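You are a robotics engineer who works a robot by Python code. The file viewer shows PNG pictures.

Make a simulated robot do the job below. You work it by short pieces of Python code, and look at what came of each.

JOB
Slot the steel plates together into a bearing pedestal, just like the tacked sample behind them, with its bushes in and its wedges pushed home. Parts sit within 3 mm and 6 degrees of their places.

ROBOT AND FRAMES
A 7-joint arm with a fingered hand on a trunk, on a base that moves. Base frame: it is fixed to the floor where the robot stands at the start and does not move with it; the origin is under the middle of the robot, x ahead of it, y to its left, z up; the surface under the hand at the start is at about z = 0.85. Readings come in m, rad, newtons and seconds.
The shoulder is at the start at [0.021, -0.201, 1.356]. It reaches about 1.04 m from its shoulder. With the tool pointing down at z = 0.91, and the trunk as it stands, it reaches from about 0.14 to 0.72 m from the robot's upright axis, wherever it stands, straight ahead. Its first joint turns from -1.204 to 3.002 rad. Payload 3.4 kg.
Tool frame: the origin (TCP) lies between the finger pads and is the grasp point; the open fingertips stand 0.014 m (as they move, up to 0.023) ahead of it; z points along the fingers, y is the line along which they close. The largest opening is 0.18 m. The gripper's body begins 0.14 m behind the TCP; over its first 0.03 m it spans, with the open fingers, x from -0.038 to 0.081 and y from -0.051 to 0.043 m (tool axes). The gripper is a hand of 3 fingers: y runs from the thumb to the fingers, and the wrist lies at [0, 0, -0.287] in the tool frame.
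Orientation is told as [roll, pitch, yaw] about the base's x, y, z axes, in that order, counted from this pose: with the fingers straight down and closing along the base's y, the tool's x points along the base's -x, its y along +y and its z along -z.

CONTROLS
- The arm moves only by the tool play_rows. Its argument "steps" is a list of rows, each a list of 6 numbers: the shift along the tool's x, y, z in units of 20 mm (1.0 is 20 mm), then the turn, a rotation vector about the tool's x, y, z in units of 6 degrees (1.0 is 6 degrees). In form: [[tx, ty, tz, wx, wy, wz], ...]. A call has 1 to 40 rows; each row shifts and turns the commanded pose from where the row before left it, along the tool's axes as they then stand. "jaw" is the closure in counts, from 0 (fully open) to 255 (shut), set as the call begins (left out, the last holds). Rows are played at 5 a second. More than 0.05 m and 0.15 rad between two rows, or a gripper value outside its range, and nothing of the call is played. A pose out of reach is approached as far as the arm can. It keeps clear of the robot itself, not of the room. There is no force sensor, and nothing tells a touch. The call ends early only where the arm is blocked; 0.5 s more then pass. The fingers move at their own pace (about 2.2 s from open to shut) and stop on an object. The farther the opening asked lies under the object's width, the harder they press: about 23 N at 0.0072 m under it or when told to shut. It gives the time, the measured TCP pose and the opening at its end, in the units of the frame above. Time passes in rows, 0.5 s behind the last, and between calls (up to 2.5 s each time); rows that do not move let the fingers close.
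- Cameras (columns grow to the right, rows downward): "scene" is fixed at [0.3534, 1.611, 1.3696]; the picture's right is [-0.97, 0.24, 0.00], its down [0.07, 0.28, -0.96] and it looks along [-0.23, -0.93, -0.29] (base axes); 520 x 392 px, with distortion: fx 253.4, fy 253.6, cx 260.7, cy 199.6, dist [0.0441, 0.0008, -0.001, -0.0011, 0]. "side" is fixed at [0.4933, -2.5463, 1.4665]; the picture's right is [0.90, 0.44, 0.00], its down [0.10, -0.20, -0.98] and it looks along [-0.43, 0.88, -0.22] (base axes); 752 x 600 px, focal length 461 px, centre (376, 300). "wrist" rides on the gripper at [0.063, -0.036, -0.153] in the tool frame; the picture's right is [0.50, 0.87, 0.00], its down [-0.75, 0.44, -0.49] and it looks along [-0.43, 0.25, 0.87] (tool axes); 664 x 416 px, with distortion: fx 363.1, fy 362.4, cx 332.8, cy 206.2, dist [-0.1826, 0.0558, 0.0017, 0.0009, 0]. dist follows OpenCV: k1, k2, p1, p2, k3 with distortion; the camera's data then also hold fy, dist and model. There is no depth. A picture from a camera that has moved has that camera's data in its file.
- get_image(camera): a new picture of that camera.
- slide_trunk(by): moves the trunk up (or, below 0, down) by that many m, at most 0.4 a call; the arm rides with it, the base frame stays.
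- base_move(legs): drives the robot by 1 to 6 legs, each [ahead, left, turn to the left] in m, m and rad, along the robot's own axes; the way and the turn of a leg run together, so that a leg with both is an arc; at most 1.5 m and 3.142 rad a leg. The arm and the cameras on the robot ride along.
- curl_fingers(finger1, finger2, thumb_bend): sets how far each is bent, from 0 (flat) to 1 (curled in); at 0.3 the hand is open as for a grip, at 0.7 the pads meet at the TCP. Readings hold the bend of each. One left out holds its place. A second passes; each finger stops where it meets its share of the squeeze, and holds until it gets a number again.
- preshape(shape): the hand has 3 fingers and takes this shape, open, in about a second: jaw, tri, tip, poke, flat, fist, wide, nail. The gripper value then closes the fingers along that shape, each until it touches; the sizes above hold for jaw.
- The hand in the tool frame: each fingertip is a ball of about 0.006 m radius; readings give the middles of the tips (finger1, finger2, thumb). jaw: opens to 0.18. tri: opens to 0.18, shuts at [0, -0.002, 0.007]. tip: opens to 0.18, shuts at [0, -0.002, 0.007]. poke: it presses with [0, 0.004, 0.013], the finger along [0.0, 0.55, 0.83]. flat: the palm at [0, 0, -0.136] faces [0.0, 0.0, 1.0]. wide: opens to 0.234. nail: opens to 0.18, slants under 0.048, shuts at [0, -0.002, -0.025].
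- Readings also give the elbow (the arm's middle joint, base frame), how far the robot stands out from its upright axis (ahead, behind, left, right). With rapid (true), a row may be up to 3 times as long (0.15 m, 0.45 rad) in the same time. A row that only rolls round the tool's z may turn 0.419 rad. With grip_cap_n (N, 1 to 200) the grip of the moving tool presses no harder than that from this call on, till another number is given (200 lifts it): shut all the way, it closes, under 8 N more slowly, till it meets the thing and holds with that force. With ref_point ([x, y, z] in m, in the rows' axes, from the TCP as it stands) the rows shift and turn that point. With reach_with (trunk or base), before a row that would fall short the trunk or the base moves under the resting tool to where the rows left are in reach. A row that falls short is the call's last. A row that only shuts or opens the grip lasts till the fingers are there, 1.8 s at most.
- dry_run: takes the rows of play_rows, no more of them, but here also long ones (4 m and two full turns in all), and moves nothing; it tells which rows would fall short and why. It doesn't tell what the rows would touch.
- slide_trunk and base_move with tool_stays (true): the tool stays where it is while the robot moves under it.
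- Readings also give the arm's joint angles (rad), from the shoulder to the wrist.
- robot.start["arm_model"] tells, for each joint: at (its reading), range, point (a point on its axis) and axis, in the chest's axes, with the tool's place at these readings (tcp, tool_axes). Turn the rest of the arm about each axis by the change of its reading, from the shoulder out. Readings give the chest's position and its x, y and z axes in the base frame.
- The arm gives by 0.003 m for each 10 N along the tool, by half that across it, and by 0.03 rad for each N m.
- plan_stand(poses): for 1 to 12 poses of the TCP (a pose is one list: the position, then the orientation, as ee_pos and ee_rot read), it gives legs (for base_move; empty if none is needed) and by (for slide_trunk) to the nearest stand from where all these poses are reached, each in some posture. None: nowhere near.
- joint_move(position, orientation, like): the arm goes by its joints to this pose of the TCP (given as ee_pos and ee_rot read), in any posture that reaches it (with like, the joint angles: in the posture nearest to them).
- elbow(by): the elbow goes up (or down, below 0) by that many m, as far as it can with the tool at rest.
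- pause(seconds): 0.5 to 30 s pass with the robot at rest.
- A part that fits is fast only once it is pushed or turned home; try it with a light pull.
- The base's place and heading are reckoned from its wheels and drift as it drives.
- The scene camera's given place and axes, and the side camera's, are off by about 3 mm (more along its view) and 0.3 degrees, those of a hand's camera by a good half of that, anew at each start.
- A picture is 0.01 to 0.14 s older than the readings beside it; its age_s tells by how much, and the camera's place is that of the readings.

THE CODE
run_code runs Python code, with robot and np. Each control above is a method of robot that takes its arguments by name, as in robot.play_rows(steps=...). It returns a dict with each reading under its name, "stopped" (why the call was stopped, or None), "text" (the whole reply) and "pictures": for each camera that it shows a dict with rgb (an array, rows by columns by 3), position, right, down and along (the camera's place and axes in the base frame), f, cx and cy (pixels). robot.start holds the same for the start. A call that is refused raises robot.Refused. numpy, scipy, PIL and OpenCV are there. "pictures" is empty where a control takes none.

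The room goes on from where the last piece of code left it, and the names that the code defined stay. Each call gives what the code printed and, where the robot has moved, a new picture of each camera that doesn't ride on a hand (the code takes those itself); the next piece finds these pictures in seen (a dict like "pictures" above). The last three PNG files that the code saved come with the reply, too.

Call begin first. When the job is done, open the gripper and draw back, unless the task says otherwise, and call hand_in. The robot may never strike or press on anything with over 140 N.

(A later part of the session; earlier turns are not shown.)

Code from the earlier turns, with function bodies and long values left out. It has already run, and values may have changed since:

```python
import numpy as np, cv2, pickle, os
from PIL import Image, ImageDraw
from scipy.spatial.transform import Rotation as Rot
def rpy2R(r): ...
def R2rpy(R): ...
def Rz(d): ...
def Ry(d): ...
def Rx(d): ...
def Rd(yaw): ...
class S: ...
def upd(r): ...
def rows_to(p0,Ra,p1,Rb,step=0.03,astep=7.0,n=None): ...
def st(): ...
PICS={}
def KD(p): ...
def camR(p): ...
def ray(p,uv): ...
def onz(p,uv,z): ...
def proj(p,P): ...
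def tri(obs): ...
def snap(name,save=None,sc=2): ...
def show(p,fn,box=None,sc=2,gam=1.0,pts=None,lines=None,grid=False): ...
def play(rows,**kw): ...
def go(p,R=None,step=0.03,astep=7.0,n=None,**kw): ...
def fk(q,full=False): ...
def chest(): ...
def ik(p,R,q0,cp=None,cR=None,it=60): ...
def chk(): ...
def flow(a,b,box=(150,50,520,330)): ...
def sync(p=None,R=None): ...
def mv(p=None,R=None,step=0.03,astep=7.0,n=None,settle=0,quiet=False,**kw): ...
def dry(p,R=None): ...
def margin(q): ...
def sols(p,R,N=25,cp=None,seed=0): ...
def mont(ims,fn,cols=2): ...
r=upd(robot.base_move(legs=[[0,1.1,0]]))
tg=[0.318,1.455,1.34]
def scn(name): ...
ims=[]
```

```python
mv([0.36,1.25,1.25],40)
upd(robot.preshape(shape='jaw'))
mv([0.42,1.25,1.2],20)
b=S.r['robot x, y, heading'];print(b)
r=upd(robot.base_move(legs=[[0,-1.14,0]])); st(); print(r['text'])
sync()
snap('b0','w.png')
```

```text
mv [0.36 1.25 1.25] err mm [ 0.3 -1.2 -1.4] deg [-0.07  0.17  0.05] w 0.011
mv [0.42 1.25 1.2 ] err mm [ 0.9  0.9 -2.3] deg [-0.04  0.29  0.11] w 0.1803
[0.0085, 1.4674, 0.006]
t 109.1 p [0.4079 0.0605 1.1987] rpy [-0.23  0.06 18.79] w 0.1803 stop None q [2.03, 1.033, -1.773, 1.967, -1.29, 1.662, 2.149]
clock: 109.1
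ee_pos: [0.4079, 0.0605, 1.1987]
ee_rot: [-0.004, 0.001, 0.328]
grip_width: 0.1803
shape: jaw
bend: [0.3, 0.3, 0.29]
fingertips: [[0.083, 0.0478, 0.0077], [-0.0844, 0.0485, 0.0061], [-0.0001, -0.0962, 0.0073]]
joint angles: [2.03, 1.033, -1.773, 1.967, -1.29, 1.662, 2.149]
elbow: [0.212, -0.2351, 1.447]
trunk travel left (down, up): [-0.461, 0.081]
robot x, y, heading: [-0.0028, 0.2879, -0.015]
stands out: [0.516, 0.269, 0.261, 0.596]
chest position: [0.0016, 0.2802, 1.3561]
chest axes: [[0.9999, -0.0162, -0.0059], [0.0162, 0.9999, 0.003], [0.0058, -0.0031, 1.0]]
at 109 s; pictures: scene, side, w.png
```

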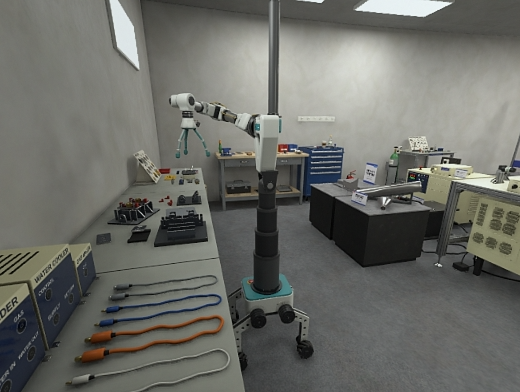

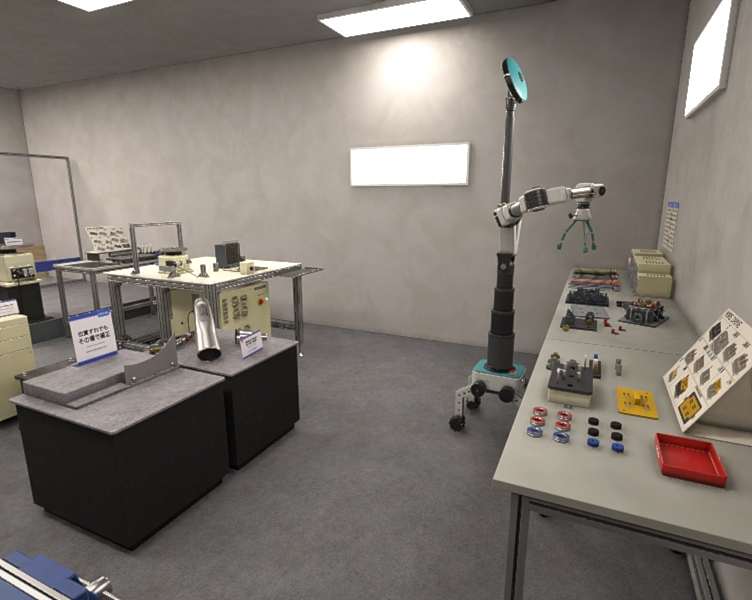

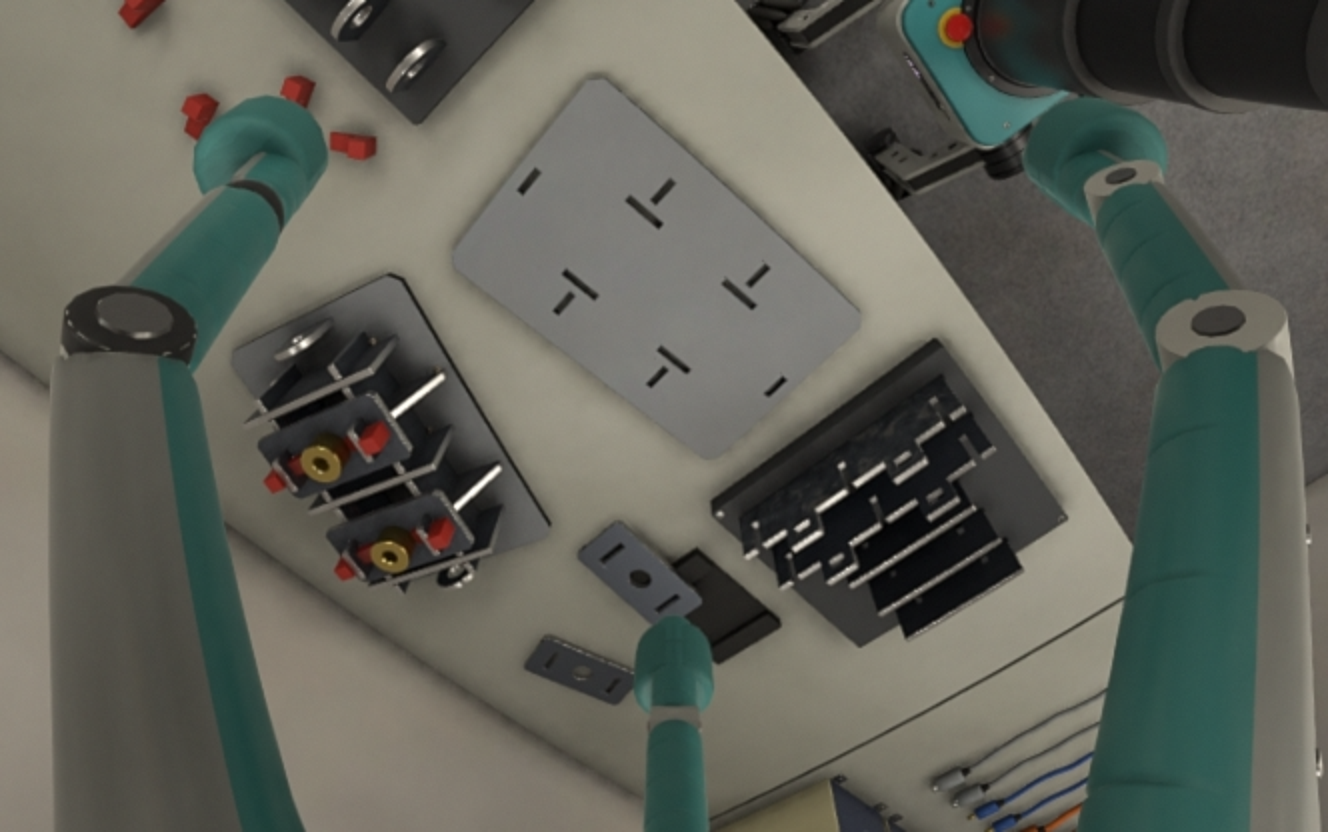

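```python
def mont(ims,fn,cols=2):
    w=max(i.width for i in ims);h=max(i.height for i in ims);rows=(len(ims)+cols-1)//cols
    M=Image.new('RGB',(w*cols,h*rows))
    for k,i in enumerate(ims):M.paste(i,((k%cols)*w,(k//cols)*h))
    M.save(fn)
def safe(p,R=None,**kw):
    d=dry(p,R)
    if not d.startswith('every'):
        print('NOT',p,d[:150]); return False
    mv(p,R,**kw); return True
upd(robot.preshape(shape='wide'))
ims=[]
for nm,pp,yw in [('c1',[0.42,0.07,1.02],0),('c2',[0.47,0.04,1.02],60),('c3',[0.53,0.09,1.02],120),('c4',[0.50,0.17,1.02],200)]:
    if safe(pp,yw,settle=3):
        snap(nm); ims.append(show(nm,None,sc=1.2)); print(S.r['joint angles'])
mont(ims,'m.png')
```

```text
mv [0.42 0.07 1.02] err mm [-0.3 -2.8 -1.3] deg [ 0.17 -0.06  0.  ] w 0.2325
[1.744, 1.002, -1.909, 1.984, -1.571, 1.354, 2.522]
mv [0.47 0.04 1.02] err mm [-0.5 -1.   0.2] deg [0.41 0.03 0.28] w 0.2325
[1.707, 0.991, -1.883, 1.81, -1.546, 1.356, 1.307]
mv [0.53 0.09 1.02] err mm [-1.2 -1.5  0.6] deg [ 0.31 -0.08  0.09] w 0.2325
[1.656, 0.801, -1.822, 1.611, -1.524, 1.372, 0.257]
mv [0.5  0.17 1.02] err mm [-0.3 -3.1  0.3] deg [0.25 0.15 0.26] w 0.2325
[1.618, 0.675, -1.765, 1.684, -1.553, 1.401, -0.935]
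at 121 s; pictures: scene, side, m.png
```

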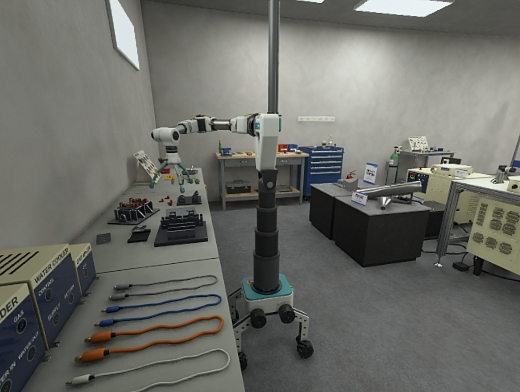

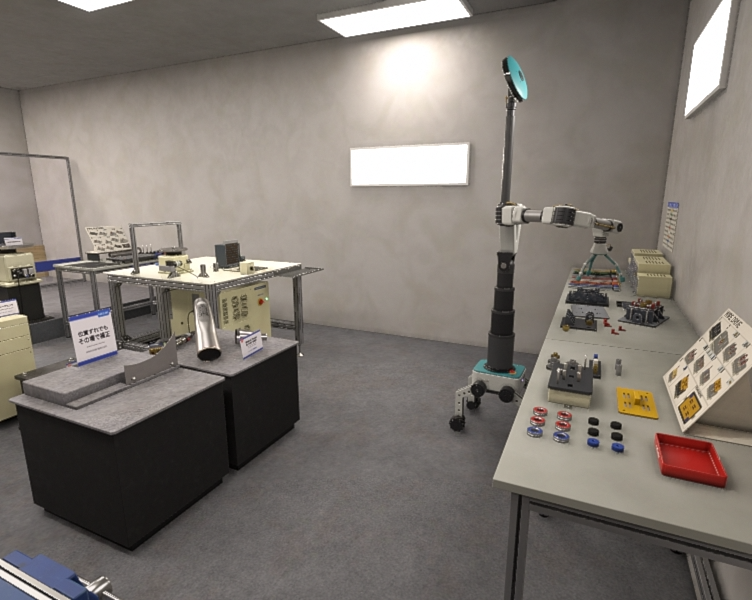

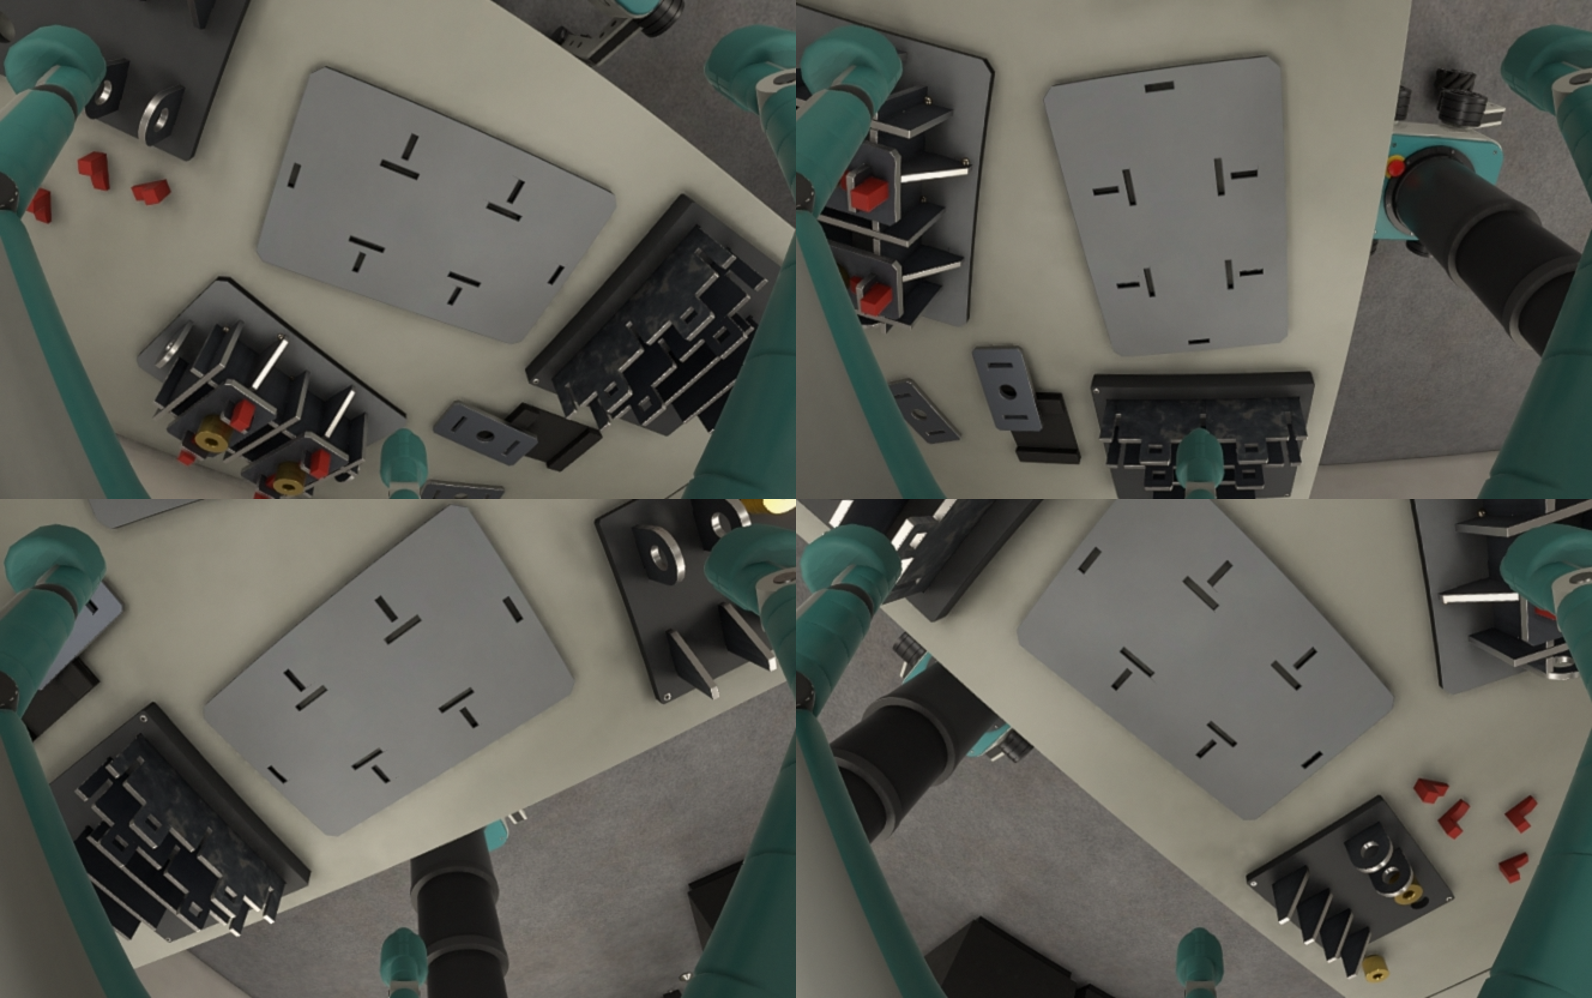

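```python
def recenter(e,ea):
    S.cp=S.cp+np.array(e)/1000; S.cR=Rot.from_rotvec(np.radians(ea)).as_matrix()@S.cR
recenter([-0.6,-2.1,0],[0.28,0,0.16])
def Rlook(az,tilt):
    a=np.radians(az); ax=np.array([np.sin(a),-np.cos(a),0])
    return Rot.from_rotvec(ax*np.radians(tilt)).as_matrix()@Rd(az-30)
print(Rlook(90,30)[:,2])
for nm,pp,R in [('d0',[0.47,0.2,1.03],Rlook(120,10)),('d1',[0.45,0.24,0.99],Rlook(90,30)),('d2',[0.45,0.33,1.04],Rlook(90,0))]:
    if safe(pp,R,settle=3):
        snap(nm); print(S.r['joint angles'])
show('d1','a.png',sc=2,gam=0.6);show('d2','b.png',sc=2,gam=0.6)
```

```text
[ 0.     0.5   -0.866]
mv [0.47 0.2  1.03] err mm [-0.4  0.1  0.1] deg [-0.11 -0.17 -0.09] w 0.2325
[1.58, 0.709, -1.744, 1.71, -1.436, 1.328, 0.958]
mv [0.45 0.24 0.99] err mm [-0.5  0.3  1.8] deg [-0.03  0.14 -0.17] w 0.2325
[1.382, 0.894, -1.695, 1.845, -1.408, 0.934, 1.337]
mv [0.45 0.33 1.04] err mm [1.3 1.9 0.3] deg [ 0.1  -0.06 -0.18] w 0.2325
[1.658, 0.311, -1.775, 1.653, -1.508, 1.386, 1.836]
at 129 s; pictures: scene, side, a.png, b.png
```

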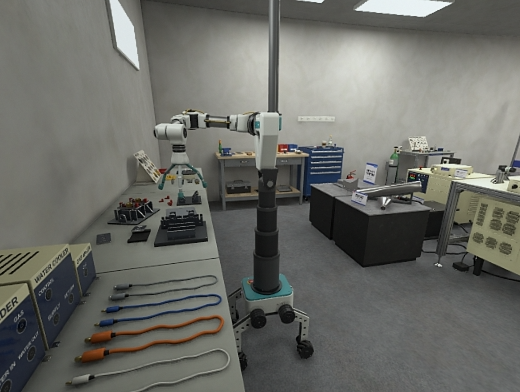

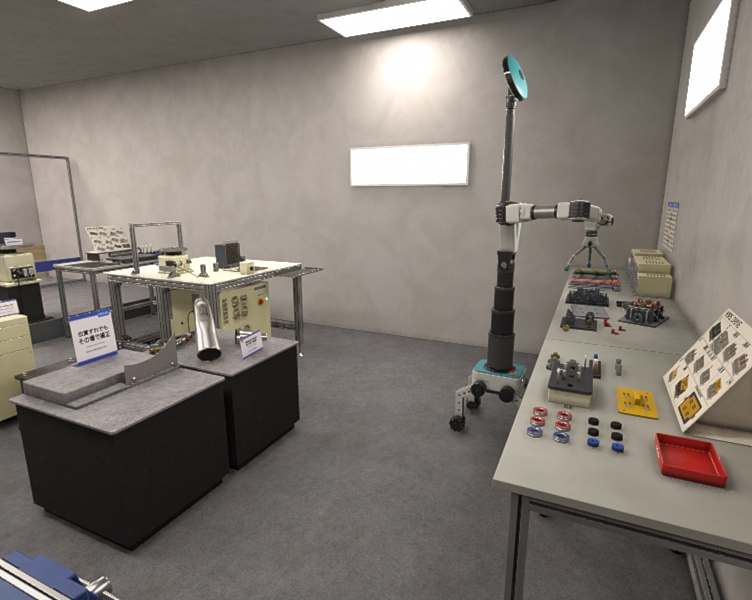

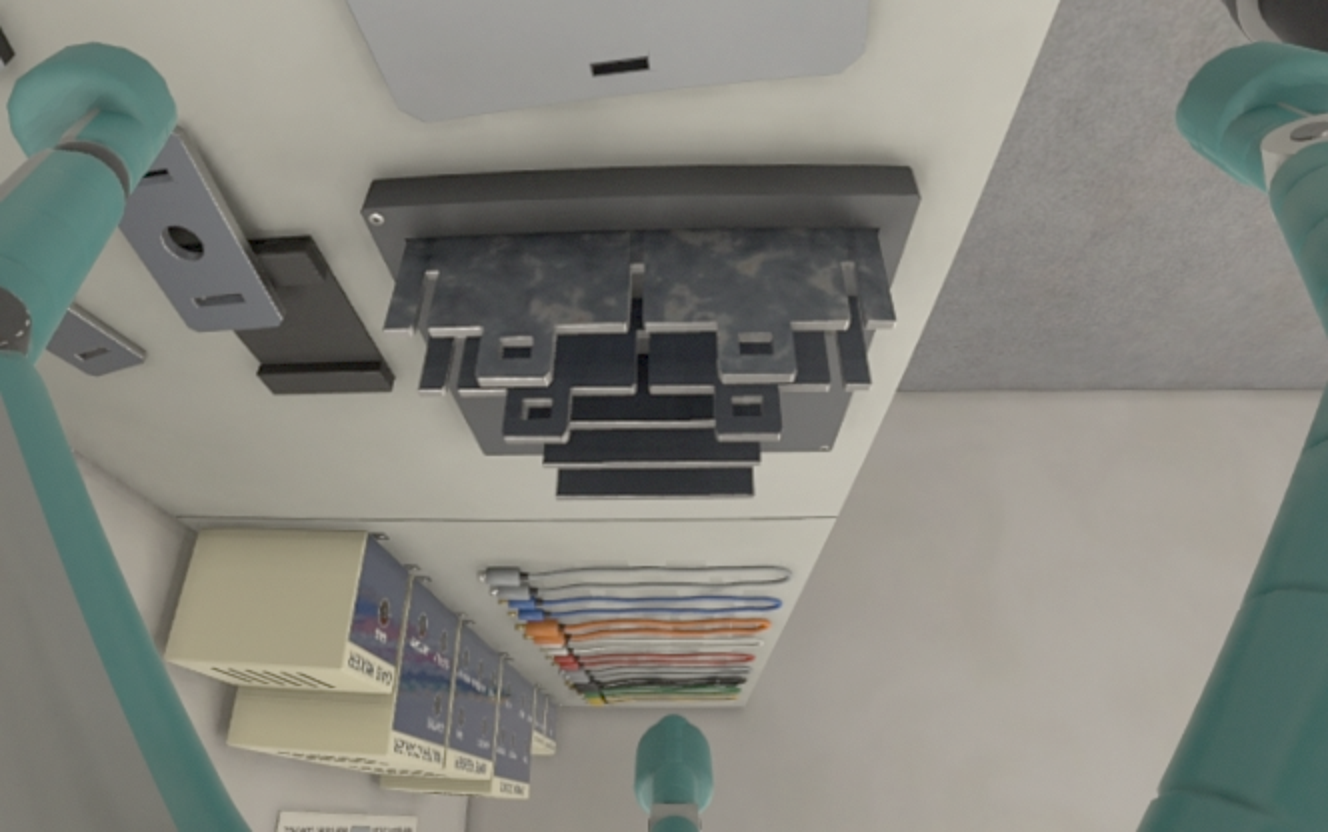

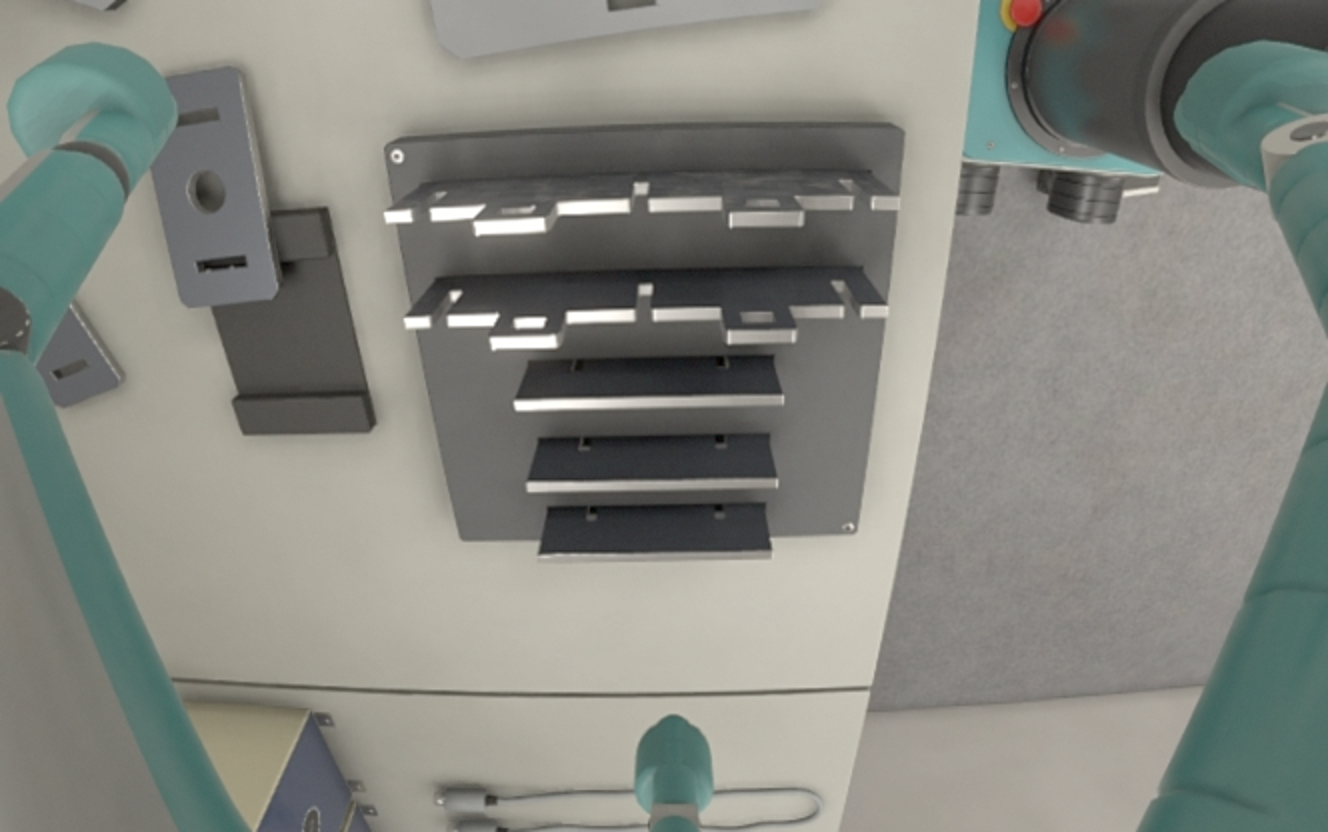

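```python
src='''
def ortho(p,o,ex,ey,xr,yr,res=0.0003,gam=1.0,tick=10,pts=None,polys=None):
    if isinstance(p,str):p=PICS[p]
    o=np.array(o,float);ex=np.array(ex,float);ey=np.array(ey,float)
    xs=np.arange(xr[0],xr[1],res);ys=np.arange(yr[1],yr[0],-res)
    X,Y=np.meshgrid(xs,ys);P=o+X[...,None]*ex+Y[...,None]*ey
    uv=proj(p,P.reshape(-1,3)).reshape(X.shape+(2,)).astype(np.float32)
    a=cv2.remap(p['rgb'],uv[...,0],uv[...,1],cv2.INTER_CUBIC)
    if gam!=1:a=(255*(a/255.)**gam).astype(np.uint8)
    im=Image.fromarray(a);d=ImageDraw.Draw(im)
    if tick:
        for m in range(int(np.ceil(xr[0]*1000/tick))*tick,int(xr[1]*1000)+1,tick):
            x=(m/1000-xr[0])/res;d.line([(x,0),(x,6)],fill=(255,255,0));d.text((x-6,7),str(m),fill=(255,255,0))
        for m in range(int(np.ceil(yr[0]*1000/tick))*tick,int(yr[1]*1000)+1,tick):
            y=(yr[1]-m/1000)/res;d.line([(0,y),(6,y)],fill=(255,255,0));d.text((8,y-5),str(m),fill=(255,255,0))
    if polys is not None:
        for L in polys:
            d.line([((a_[0]-xr[0])/res,(yr[1]-a_[1])/res) for a_ in list(L)+[L[0]]],fill=(0,255,0))
    return im
def mont(ims,fn,cols=2):
    w=max(i.width for i in ims);h=max(i.height for i in ims);rows=(len(ims)+cols-1)//cols
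    M=Image.new('RGB',(w*cols,h*rows))
    for k,i in enumerate(ims):M.paste(i,((k%cols)*w,(k//cols)*h))
    M.save(fn)
'''
open('h4.py','w').write(src); exec(src)
from scipy import ndimage as ndi
def slots(nm):
    p=PICS[nm];g=cv2.cvtColor(p['rgb'],cv2.COLOR_RGB2GRAY).astype(float)
    bg=cv2.medianBlur(g.astype(np.uint8),31).astype(float)
    m=(g<bg*0.78);lab,n=ndi.label(m);out=[]
    for i in range(1,n+1):
        ys,xs=np.nonzero(lab==i)
        if 25<len(xs)<600:
            c=np.array([xs.mean(),ys.mean()]);P=onz(p,c,0.856)
            if 0.39<P[0]<0.56 and -0.02<P[1]<0.25: out.append((c,P))
    return out
SL={nm:slots(nm) for nm in ['c1','c2','c3','c4']}
for c,P in SL['c1']:
    obs=[]
    for nm in SL:
        for c2,P2 in SL[nm]:
            if np.linalg.norm(P2-P)<0.008: obs.append((nm,c2))
    if len(obs)>=3:
        Q,e=tri(obs);print(Q,len(obs),np.abs(e).max())
# side plate corners
d1=PICS['d1'];d2=PICS['d2']
for nm,a,b in [('s1 topL',(386,328),(386,210)),('s1 topR',(894,321),(899,197)),('s1 tabL',(477,378),(475,222)),('s1 tabR',(796,374),(802,212)),('s1 botL',(406,239),(421,184)),('s1 botR',(878,228),(871,171)),('s2 topL',(420,388),(406,318)),('s2 topR',(870,384),(886,306)),('r2 L',(543,461),(527,484)),('r2 R',(760,459),(777,480)),('r3 L',(556,494),(539,554)),('r3 R',(753,493),(771,551)),('rackL',(362,211),(385,148)),('rackR',(919,195),(904,128)),('rackbotL',(374,180),(400,137))]:
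    Q,e=tri([(d1,np.array(a)/2-.25),(d2,np.array(b)/2-.25)]);print(nm,Q,np.abs(e).max())
```

```text
[0.4335 0.0824 0.8576] 4 3.2
[0.4523 0.0847 0.8574] 4 2.9
[0.4968 0.0163 0.8574] 4 3.0
[0.4219 0.1723 0.8574] 4 3.0
[0.4409 0.1746 0.8574] 4 2.6
[0.5224 0.0936 0.8569] 4 2.8
[0.5415 0.0962 0.857 ] 4 2.7
[0.5109 0.1835 0.8571] 4 2.4
[0.53   0.1861 0.8574] 4 2.6
s1 topL [0.5609 0.3249 0.9155] 0.1
s1 topR [0.361  0.3214 0.9158] 0.7
s1 tabL [0.5195 0.3248 0.9397] 1.0
s1 tabR [0.4025 0.3221 0.9401] 0.3
s1 botL [0.5622 0.3249 0.8669] 0.5
s1 botR [0.3591 0.321  0.8658] 0.5
s2 topL [0.5607 0.3717 0.9141] 0.2
s2 topR [0.3601 0.3669 0.9156] 0.2
r2 L [0.519  0.4635 0.9045] 0.0
r2 R [0.3976 0.4616 0.9044] 0.3
r3 L [0.5176 0.508  0.9048] 0.1
r3 R [0.3972 0.5059 0.9052] 0.1
rackL [0.5769 0.3079 0.8662] 0.4
rackR [0.3463 0.3014 0.8659] 0.8
rackbotL [0.5751 0.3057 0.8496] 0.2
at 129 s; pictures: none, as the robot has not moved
```

```python
src='''
from scipy import ndimage as ndi
from matplotlib.path import Path as _P
''' if False else '''
from scipy import ndimage as ndi
def TT(p=(0,0,0),R=None):
    T=np.eye(4);T[:3,3]=p
    if R is not None:T[:3,:3]=R
    return T
def dT(x):
    return TT(np.array(x[:3])/1000,Rot.from_rotvec(np.radians(x[3:6])).as_matrix())
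def inv(T):
    return TT(-T[:3,:3].T@T[:3,3],T[:3,:3].T)
def ap(T,P): return np.asarray(P,float)@T[:3,:3].T+T[:3,3]
def rect(cx,cy,w,h): return [(cx-w/2,cy-h/2),(cx+w/2,cy-h/2),(cx+w/2,cy+h/2),(cx-w/2,cy+h/2)]
def circ(cx,cy,r,n=20): return [(cx+r*np.cos(a),cy+r*np.sin(a)) for a in np.arange(n)*2*np.pi/n]
def crect(w,h,c):
    a,b=w/2,h/2
    return [(-a+c,-b),(a-c,-b),(a,-b+c),(a,b-c),(a-c,b),(-a+c,b),(-a,b-c),(-a,-b+c)]
class Prism:
    # loops in mm in local xy, extruded z0..z1 (mm)
    def __init__(s,loops,z0,z1,T,name='',use=True,faces=(0,1),vert=True):
        s.loops=[np.array(l,float)/1000 for l in loops];s.z0=z0/1000;s.z1=z1/1000;s.T=T;s.name=name;s.use=use
        s.A=np.concatenate(s.loops);s.B=np.concatenate([np.roll(l,-1,0) for l in s.loops]);s.faces=faces;s.vert=vert
    def edges(s):
        n=len(s.A);E0=[];E1=[]
        for f in s.faces:
            z=np.full((n,1),(s.z0,s.z1)[f]);E0.append(np.c_[s.A,z]);E1.append(np.c_[s.B,z])
        if s.vert:
            V=np.concatenate([l for l in s.loops if len(l)<60 and not isround(l)]or[np.zeros((0,2))])
            E0.append(np.c_[V,np.full(len(V),s.z0)]);E1.append(np.c_[V,np.full(len(V),s.z1)])
        return ap(s.T,np.concatenate(E0)),ap(s.T,np.concatenate(E1))
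    def inside(s,Q):
        A,B=s.A[None],s.B[None];x=Q[:,0:1];y=Q[:,1:2]
        c=((A[...,1]>y)!=(B[...,1]>y))&(x<(B[...,0]-A[...,0])*(y-A[...,1])/(B[...,1]-A[...,1]+1e-15)+A[...,0])
        return c.sum(1)%2==1
    def blocks(s,o,P,eps=0.0004):
        Ti=inv(s.T);o=ap(Ti,o);P=ap(Ti,P);d=P-o;L=np.linalg.norm(d,axis=1)
        dz=np.where(np.abs(d[:,2])<1e-12,1e-12,d[:,2])
        ta=(s.z0+2e-5-o[2])/dz;tb=(s.z1-2e-5-o[2])/dz
        t0=np.maximum(np.minimum(ta,tb),0);t1=np.minimum(np.maximum(ta,tb),1-eps/L)
        ok=t1>t0;out=np.zeros(len(P),bool)
        if not ok.any():return out
        Q0=o[:2]+d[ok,:2]*t0[ok,None];Q1=o[:2]+d[ok,:2]*t1[ok,None]
        lo=s.A.min(0);hi=s.A.max(0)
        bb=(np.maximum(Q0,Q1)>lo).all(1)&(np.minimum(Q0,Q1)<hi).all(1)
        idx=np.nonzero(ok)[0][bb];Q0=Q0[bb];Q1=Q1[bb]
        if len(idx)==0:return out
        h=s.inside(Q0)|s.inside(Q1)
        r=(Q1-Q0)[:,None];e=(s.B-s.A)[None];w=s.A[None]-Q0[:,None]
        den=r[...,0]*e[...,1]-r[...,1]*e[...,0]+1e-18
        u=(w[...,0]*e[...,1]-w[...,1]*e[...,0])/den;v=(w[...,0]*r[...,1]-w[...,1]*r[...,0])/den
        h|=((u>0)&(u<1)&(v>=0)&(v<=1)).any(1)
        out[idx]=h;return out
def isround(l):
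    if len(l)<16:return False
    r=np.linalg.norm(l-l.mean(0),axis=1);return r.std()<0.01*r.mean()
def alledges(M):
    E=[m.edges() for m in M if m.use]
    return np.concatenate([e[0] for e in E]),np.concatenate([e[1] for e in E]),np.concatenate([[m.name]*len(e[0]) for m,e in zip([m for m in M if m.use],E)])
HE=np.zeros(6)
def Tcam0(p): return TT(p['position'],camR(p))
def cam(p,d=None,he=None):
    # calibrated camera; d = correction of the tool pose (world axes, about the TCP)
    if isinstance(p,str):p=PICS[p]
    if he is None: he=HE
    if d is None: d=p.get('d',np.zeros(6))
    T=Tcam0(p)@dT(he); D=dT(d)
    T=TT(p['tp'])@D@TT(-p['tp'])@T
    q=dict(p);q['position']=T[:3,3];q['right']=T[:3,0];q['down']=T[:3,1];q['along']=T[:3,2];q['T']=T
    return q
def fmask(p):
    if 'fm' not in p:
        a=p['rgb'].astype(float);m=(a[...,1]>a[...,0]*1.3+6)&(a[...,2]>a[...,0]*1.15+4)&(a[...,1]>a[...,2]*0.97)
        m=ndi.binary_opening(m,iterations=1)
        lab,n=ndi.label(m);sz=ndi.sum(m,lab,np.arange(1,n+1));m=np.isin(lab,1+np.nonzero(sz>150)[0])
        m=ndi.binary_closing(np.pad(m,12,'edge'),iterations=10)[12:-12,12:-12]
        m=ndi.binary_dilation(m,iterations=4)
        # grey backs of the side links
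        for v in range(140,m.shape[0]):
            xs=np.nonzero(m[v,:200])[0]
            if len(xs) and xs[0]<130 and v>150: m[v,max(0,xs[0]-75):xs[0]]=True
            xs=np.nonzero(m[v,470:])[0]
            if len(xs) and v>150: m[v,470+xs[-1]:470+xs[-1]+30]=True
        p['fm']=m
    return p['fm']
def samples(M,c,gap=3.0,mask=True,minlen=2.0,end=1.5):
    E0,E1,nm=alledges(M);a=proj(c,E0);b=proj(c,E1);L=np.linalg.norm(a-b,axis=1)
    ok=(L>minlen)&(L<1500)&(a[:,0]>-5000)&(b[:,0]>-5000)
    idx=[];ss=[]
    for i in np.nonzero(ok)[0]:
        n=max(1,int((L[i]-2*end)/gap));m=min(end/L[i],0.5)
        s_=m+(np.arange(n)+.5)/n*(1-2*m);idx+=[i]*n;ss+=list(s_)
    idx=np.array(idx,int);ss=np.array(ss)
    if len(idx)==0:return idx,ss,np.zeros((0,2)),np.zeros((0,2)),nm
    P=E0[idx]+(E1[idx]-E0[idx])*ss[:,None];uv=proj(c,P)
    X=(P-c['position'])@camR(c);H,W=c['rgb'].shape[:2]
    k=(uv[:,0]>5)&(uv[:,0]<W-6)&(uv[:,1]>5)&(uv[:,1]<H-6)&(np.hypot(X[:,0],X[:,1])<1.5*X[:,2])
    idx,ss,P,uv=idx[k],ss[k],P[k],uv[k]
    if mask and len(idx):
        k=~fmask(c)[uv[:,1].round().astype(int),uv[:,0].round().astype(int)];idx,ss,P,uv=idx[k],ss[k],P[k],uv[k]
    for m in M:
        if len(idx)==0:break
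        k=~m.blocks(np.array(c['position']),P);idx,ss,P,uv=idx[k],ss[k],P[k],uv[k]
    if len(idx)==0:return idx,ss,np.zeros((0,2)),np.zeros((0,2)),nm
    t=proj(c,P+(E1[idx]-E0[idx])*1e-3)-uv;t/=np.linalg.norm(t,axis=1)[:,None]+1e-12
    return idx,ss,uv,np.c_[-t[:,1],t[:,0]],nm
def findedge(p,uv,n,R,thr=3.0):
    if 'fl' not in p: p['fl']=(255*(p['rgb']/255.)**1.0).astype(np.float32)
    a=p['fl'];ds=np.arange(-R-1,R+1.01,0.25);t=np.c_[n[:,1],-n[:,0]];pr=0
    for k in (-1,0,1):
        Q=(uv[:,None]+n[:,None]*ds[None,:,None]+k*t[:,None]).astype(np.float32)
        pr=pr+cv2.remap(a,Q[...,0],Q[...,1],cv2.INTER_CUBIC,borderMode=cv2.BORDER_REPLICATE)/3
    g=np.sqrt(((pr[:,4:]-pr[:,:-4])**2).mean(2));dd=ds[2:-2]
    pk=np.zeros_like(g,bool);pk[:,1:-1]=(g[:,1:-1]>=g[:,:-2])&(g[:,1:-1]>g[:,2:])
    sc=np.where(pk&(g>thr),np.sqrt(g)*np.exp(-0.5*(dd/(0.7*R))**2)[None],0)
    j=np.clip(sc.argmax(1),1,len(dd)-2);i=np.arange(len(uv))
    y0,y1,y2=g[i,j-1],g[i,j],g[i,j+1];off=np.clip(0.5*(y0-y2)/(y0-2*y1+y2-1e-9),-1,1)
    return dd[j]+off*0.25,np.where(sc[i,j]>0,y1,0)
def fit(build,x,free,pics,Rs=(5,3,2,1.5,1.5),cams=True,he=False,csig=(0.8,0.17),gap=3.0,verbose=True,sig=0.5,wfun=None):
    # free: dict name->prior sigma ; build(x,pic)->prisms
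    global HE
    x=dict(x);x0=dict(x);names=list(free);nf=len(names);pics=[PICS[p] if isinstance(p,str) else p for p in pics]
    for p in pics:
        fmask(p); p.setdefault('d',np.zeros(6))
    N=nf+(6*len(pics) if cams else 0)+(6 if he else 0)
    for R in Rs:
        dat=[]
        for p in pics:
            c=cam(p);idx,ss,uv,n,nm=samples(build(x,p),c,gap)
            if len(idx)==0: dat.append(None);continue
            o,g=findedge(p,uv,n,R);k=g>0;w=np.minimum(g/12,1)
            if wfun is not None: w=w*wfun(nm[idx])
            dat.append((idx[k],ss[k],(uv+n*o[:,None])[k],n[k],w[k],nm[idx][k]))
        for it in range(3):
            Hh=np.zeros((N,N));gg=np.zeros(N);stats=[]
            for ip,(p,D) in enumerate(zip(pics,dat)):
                if D is None or len(D[0])==0: stats.append((0,0));continue
                idx,ss,q,n,w,nm=D
                def pts(xx):
                    E0,E1,_=alledges(build(xx,p));return E0[idx]+(E1[idx]-E0[idx])*ss[:,None]
                c=cam(p);P=pts(x);res=lambda c_,P_:((proj(c_,P_)-q)*n).sum(1)
                r=res(c,P);J=np.zeros((len(r),N))
                for k,a in enumerate(names):
                    xx=dict(x);xx[a]+=0.01;J[:,k]=(res(c,pts(xx))-r)/0.01
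                for k in range(6):
                    e=np.zeros(6);e[k]=0.01
                    if cams:J[:,nf+6*ip+k]=(res(cam(p,p['d']+e),P)-r)/0.01
                    if he:J[:,N-6+k]=(res(cam(p,None,HE+e),P)-r)/0.01
                cs=max(0.35,R*0.25);W=w/(1+(r/cs)**2)/sig**2/3
                Hh+=J.T@(J*W[:,None]);gg+=J.T@(W*r);stats.append((len(r),round(float(np.median(np.abs(r))),2)))
                p['res']=(r,nm,q)
            pr=np.zeros(N);cur=np.zeros(N)
            pr[:nf]=[1/free[a]**2 for a in names];cur[:nf]=[x[a]-x0[a] for a in names]
            if cams:
                for ip,p in enumerate(pics):
                    pr[nf+6*ip:nf+6*ip+6]=[1/csig[0]**2]*3+[1/csig[1]**2]*3;cur[nf+6*ip:nf+6*ip+6]=p['d']
            if he: pr[-6:]=[1/2.5**2]*3+[1/0.25**2]*3;cur[-6:]=HE
            dx=-np.linalg.solve(Hh+np.diag(pr),gg+pr*cur)
            for k,a in enumerate(names):x[a]+=dx[k]
            if cams:
                for ip,p in enumerate(pics):p['d']=p['d']+dx[nf+6*ip:nf+6*ip+6]
            if he:HE=HE+dx[-6:]
    C=np.linalg.inv(Hh+np.diag(pr));S.C=C;S.stats=stats
    if verbose:
        print(' '.join('%s=%.2f(%.2f)'%(a,x[a],C[k,k]**.5) for k,a in enumerate(names)),stats)
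        if he:print('HE',HE.round(2),np.sqrt(np.diag(C)[-6:]).round(2))
    return x
def ov(p,M,fn=None,box=None,sc=2,gam=0.7,mask=False,grid=False):
    if isinstance(p,str):p=PICS[p]
    c=cam(p);idx,ss,uv,n,nm=samples(M,c,gap=max(1.0,5.0/sc),mask=mask,minlen=0.5,end=0)
    if box=='auto':
        lo=np.maximum(uv.min(0)-15,0).astype(int);hi=np.minimum(uv.max(0)+15,[664,416]).astype(int);box=(lo[0],lo[1],hi[0],hi[1])
    im=show(c,None,box,sc,gam,grid=grid);d=ImageDraw.Draw(im);b=box or (0,0)
    for u,v in uv:
        X=(u+.5-b[0])*sc-.5;Y=(v+.5-b[1])*sc-.5;d.rectangle([X-.5,Y-.5,X+.5,Y+.5],fill=(0,255,0))
    if fn:im.save(fn)
    return im
'''
open('h5.py','w').write(src); exec(src)
X=dict(bx=481.6,by=134.0,bz=857.0,ba=7.3,brx=0.,bry=0.,BW=180.,BL=262.,BC=6.,su=35.3,sv=45.3,sw=6.,sl=28.,gu=54.5,gl=20.,lv=118.5,ll=20.,BT=6.)
def TA(x): return TT(np.array([x['bx'],x['by'],x['bz']])/1000,Rx(x['brx'])@Ry(x['bry'])@Rz(x['ba']))
def base_m(x,p=None):
    L=[crect(x['BW'],x['BL'],x['BC'])]
    for a in(-1,1):
        for b in(-1,1):
            L+=[rect(a*x['su'],b*x['sv'],x['sw'],x['sl']),rect(a*x['gu'],b*x['sv'],x['gl'],x['sw'])]
        L.append(rect(0,a*x['lv'],x['ll'],x['sw']))
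    return [Prism(L,-x['BT'],0,TA(x),'base',faces=(1,),vert=False)]
ortho('c1',[0.4816,0.134,0.857],Rz(7.3)[:,1],-Rz(7.3)[:,0],(-0.15,0.15),(-0.11,0.11),res=0.00025,polys=[l[:,::-1]*[1,-1] for l in base_m(X)[0].loops]).save('a.png')
```

```text
at 129 s; pictures: a.png
```

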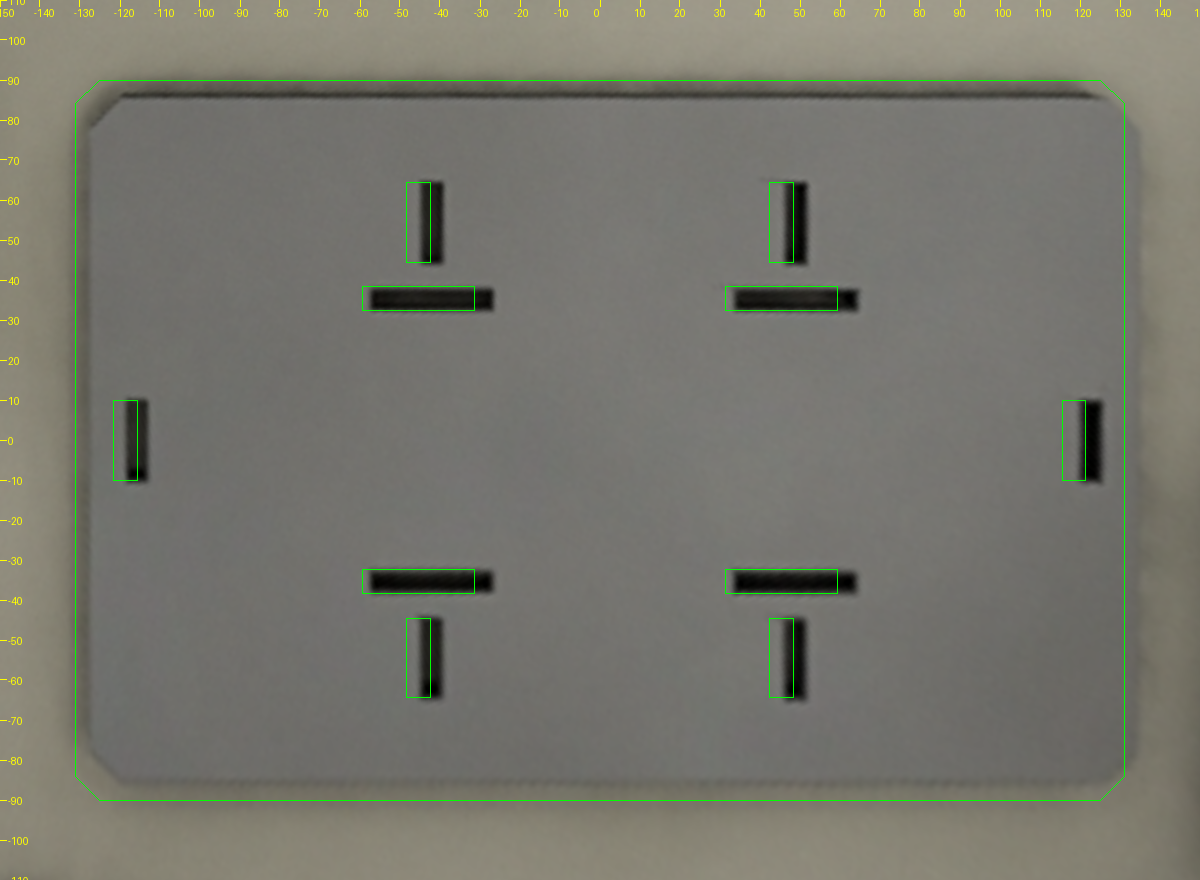

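```python
from scipy.optimize import least_squares
X.update(BW=171.,BC=8.,sl=31.,gl=21.,ll=21.)
def slotc(x):
    L=[]
    for a in(-1,1):
        for b in(-1,1): L+=[(a*x['su'],b*x['sv'],0),(a*x['gu'],b*x['sv'],0)]
        L.append((0,a*x['lv'],0))
    return ap(TA(x),np.array(L)/1000)
nms=['c1','c2','c3','c4','b0']
def slots2(nm):
    p=PICS[nm];g=cv2.cvtColor(p['rgb'],cv2.COLOR_RGB2GRAY).astype(float)
    bg=cv2.medianBlur(g.astype(np.uint8),31).astype(float)
    m=(g<bg*0.78);lab,n=ndi.label(m);out={}
    C=slotc(X)
    for i in range(1,n+1):
        ys,xs=np.nonzero(lab==i)
        if 15<len(xs)<600:
            c=np.array([xs.mean(),ys.mean()]);P=onz(p,c,0.857);d=np.linalg.norm(C-P,axis=1)
            if d.min()<0.007: out[d.argmin()]=c
    return out
OB={nm:slots2(nm) for nm in nms};print({k:len(v) for k,v in OB.items()})
ks=['bx','by','bz','ba','su','sv','gu','lv']
def f(v):
    x=dict(X);x.update(zip(ks,v[:8]));he=v[8:14];C=slotc(x);r=[he[:3]/2.5,he[3:]/0.25]
    for i,nm in enumerate(nms):
        d=v[14+6*i:20+6*i];c=cam(nm,d,he);r+=[d[:3]/0.8,d[3:]/0.17]
        I=list(OB[nm]);r.append(((proj(c,C[I])-np.array([OB[nm][k] for k in I]))/0.3).ravel())
    return np.concatenate(r)
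so=least_squares(f,np.r_[[X[k] for k in ks],np.zeros(6+6*len(nms))]);v=so.x
X.update(zip(ks,v[:8]));HE=v[8:14].copy();print(X,HE,so.cost)
for i,nm in enumerate(nms):PICS[nm]['d']=v[14+6*i:20+6*i].copy();print(nm,PICS[nm]['d'].round(2))
X=fit(base_m,X,dict(bx=5,by=5,bz=5,ba=2,BW=5,BL=5,BC=3,su=2,sv=2,sw=2,sl=2,gu=2,gl=2,lv=2,ll=2),nms,Rs=(3,2,1.5,1.5),he=True)
for nm in nms:print(nm,PICS[nm]['d'].round(2))
mont([ov(n,base_m(X),box='auto',sc=2) for n in ['c1','c3']],'m.png')
```

```text
{'c1': 10, 'c2': 10, 'c3': 10, 'c4': 10, 'b0': 10}
{'bx': np.float64(482.23242531197945), 'by': np.float64(134.2431020701129), 'bz': np.float64(858.8370777868938), 'ba': np.float64(7.1943222455454), 'brx': 0.0, 'bry': 0.0, 'BW': 171.0, 'BL': 262.0, 'BC': 8.0, 'su': np.float64(35.11969897517384), 'sv': np.float64(45.12417434946587), 'sw': 6.0, 'sl': 31.0, 'gu': np.float64(54.19969840735576), 'gl': 21.0, 'lv': np.float64(118.34286029262583), 'll': 21.0, 'BT': 6.0} [-1.514   0.5057  0.263  -0.0309 -0.0678 -0.0052] 11.835208373462725
c1 [-0.07 -0.61 -0.13 -0.1  -0.05 -0.05]
c2 [-0.08  0.22  0.04 -0.01  0.    0.05]
c3 [-0.46  0.34 -0.3  -0.04  0.06  0.02]
c4 [ 0.55  0.06  0.34  0.01 -0.05 -0.07]
b0 [ 0.06 -0.01  0.04  0.02 -0.02  0.05]
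bx=482.23(0.47) by=134.15(0.47) bz=859.29(2.63) ba=7.23(0.25) BW=169.48(0.84) BL=259.62(1.28) BC=7.83(0.28) su=34.96(0.18) sv=44.97(0.23) sw=5.44(0.08) sl=30.37(0.34) gu=53.97(0.30) gl=20.29(0.32) lv=118.05(0.59) ll=20.40(0.45) [(410, 0.13), (393, 0.14), (424, 0.08), (412, 0.12), (276, 0.12)]
HE [-0.99  1.54  0.98  0.13 -0.14 -0.07] [0.83 1.3  2.06 0.1  0.14 0.22]
c1 [ 0.19 -0.59 -0.05 -0.17  0.   -0.05]
c2 [-0.05  0.02 -0.05  0.06 -0.04 -0.03]
c3 [-0.36  0.29 -0.34 -0.06  0.06  0.05]
c4 [ 0.36  0.03  0.09  0.05 -0.14 -0.06]
b0 [-0.14  0.25  0.34  0.01 -0.06  0.08]
at 129 s; pictures: m.png
```

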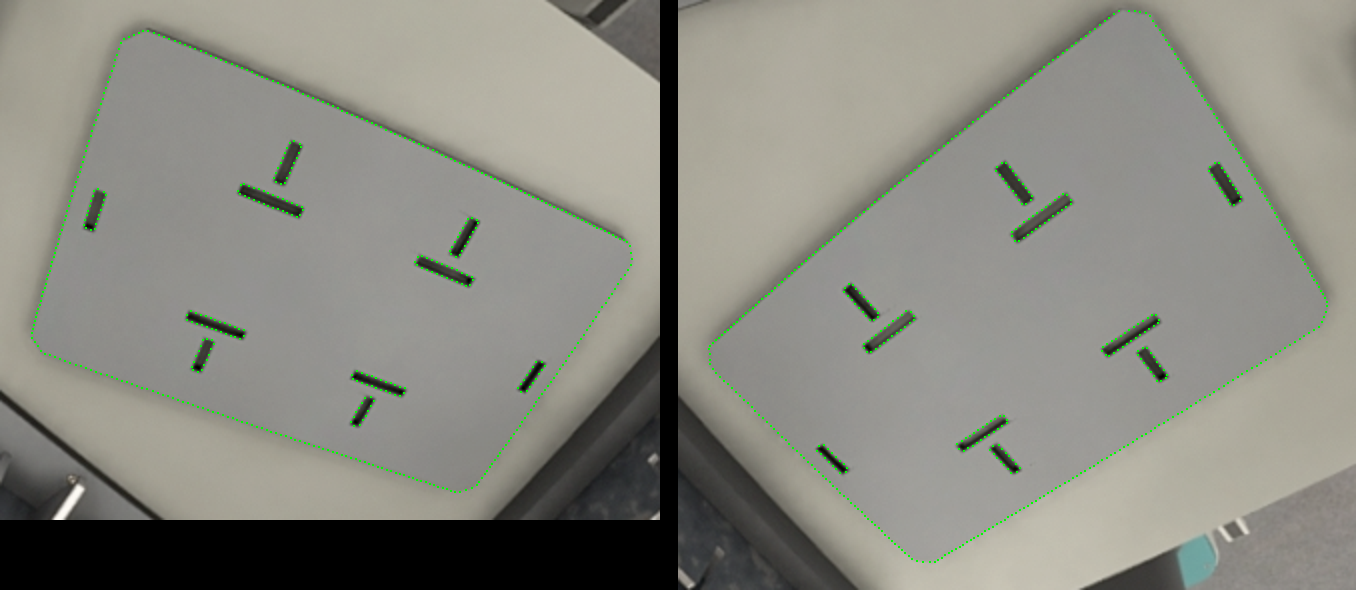

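```python
X.update(BW=170.,BL=260.,BC=8.,su=35.,sv=45.,gu=54.,lv=118.)
def Rtilt(yaw,az,t):
    a=np.radians(az); ax=np.array([np.sin(a),-np.cos(a),0])
    return Rot.from_rotvec(ax*np.radians(t)).as_matrix()@Rd(yaw)
mv([0.46,0.2,1.05],Rd(60),quiet=True)
CAL=[('e1',[0.47,0.09,0.99],Rlook(90,25)),('e2',[0.48,0.15,1.0],Rlook(90,-25)),('e3',[0.46,0.13,1.02],Rlook(10,20)),('e4',[0.49,0.13,1.03],Rlook(170,20)),('e5',[0.48,0.14,1.03],Rlook(270,20))]
for nm,pp,R in CAL:
    if safe(pp,R,settle=3): snap(nm); print(S.r['joint angles'])
mv([0.48,0.13,1.05],Rd(150),quiet=True)
upd(robot.preshape(shape='jaw')); mv(jaw=130,settle=5,quiet=True)
for nm,pp,R in [('e6',[0.48,0.125,0.90],Rd(97)),('e7',[0.48,0.125,0.90],Rd(7))]:
    if safe(pp,R,settle=3): snap(nm); print(S.r['joint angles'])
nms=[n for n in ['c1','c2','c3','c4','b0','e1','e2','e3','e4','e5','e6','e7'] if n in PICS]
X=fit(base_m,X,dict(bx=5,by=5,bz=5,ba=2,sw=2,sl=2,gl=2,ll=2),nms,Rs=(5,3,2,1.5,1.5),he=True)
for nm in nms:print(nm,PICS[nm]['d'].round(2))
mont([ov(n,base_m(X),sc=1.2) for n in ['e1','e4','e6','e7'] if n in PICS],'m.png')
```

```text
mv [0.47 0.09 0.99] err mm [0.2 0.3 0.6] deg [ 0.14 -0.03 -0.24] w 0.2325
[1.421, 1.126, -1.703, 1.756, -1.3, 1.08, 1.018]
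mv [0.48 0.15 1.  ] err mm [-0.6 -0.3  1.5] deg [-0.04 -0.03 -0.24] w 0.2325
[1.681, 0.401, -1.925, 1.625, -1.653, 1.665, 1.724]
mv [0.46 0.13 1.02] err mm [ 0.3 -0.6 -0.8] deg [-0.13 -0.03  0.22] w 0.2325
[1.058, 0.93, -1.082, 2.171, -2.073, 1.583, 3.009]
mv [0.49 0.13 1.03] err mm [-1.3 -0.4 -0.2] deg [ 0.02 -0.23  0.06] w 0.2325
[1.346, 0.658, -1.379, 1.389, -1.494, 1.808, -0.145]
mv [0.48 0.14 1.03] err mm [-1.4  2.4  1.4] deg [0.01 0.06 0.14] w 0.2325
[1.583, 0.529, -1.705, 1.695, -1.728, 1.761, -1.475]
mv [0.48  0.125 0.9  ] err mm [-0.4 -1.  -0.3] deg [-0.18  0.04 -0.28] w 0.0874
[1.265, 0.766, -1.59, 1.677, -1.826, 1.37, 0.808]
mv [0.48  0.125 0.9  ] err mm [-0.1  0.3 -1. ] deg [-0.01  0.11 -0.24] w 0.0874
[1.178, 0.768, -1.466, 1.682, -1.876, 1.435, 2.358]
bx=481.85(0.28) by=134.00(0.29) bz=857.23(1.01) ba=7.24(0.17) sw=5.47(0.04) sl=30.44(0.16) gl=20.38(0.19) ll=20.36(0.26) [(410, 0.14), (395, 0.17), (425, 0.12), (412, 0.14), (276, 0.17), (344, 0.17), (454, 0.22), (329, 0.2), (274, 0.15), (250, 0.15), (452, 0.2), (510, 0.14)]
HE [-1.27  0.01  2.28  0.09 -0.12 -0.06] [0.49 0.68 0.83 0.06 0.11 0.15]
c1 [-0.04 -0.55  0.1  -0.17  0.02 -0.05]
c2 [-0.49  0.25  0.26  0.01 -0.04 -0.01]
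c3 [-0.75  0.28 -0.08 -0.1   0.14  0.06]
c4 [ 0.15 -0.51  0.37  0.07 -0.06 -0.05]
b0 [-0.3   0.24  0.52  0.01 -0.03  0.1 ]
e1 [-0.34  0.36 -0.42  0.01 -0.07 -0.03]
e2 [ 0.08 -0.51 -0.32  0.23 -0.17 -0.03]
e3 [ 0.69  0.06 -1.64  0.05  0.05  0.04]
e4 [ 0.34  0.21  0.19 -0.02  0.04  0.12]
e5 [-0.63  0.3   0.29  0.08  0.03  0.05]
e6 [ 0.9  -0.46  0.63 -0.05 -0.11 -0.07]
e7 [ 0.38  0.33  0.15  0.11  0.08 -0.06]
at 161 s; pictures: scene, side, m.png
```

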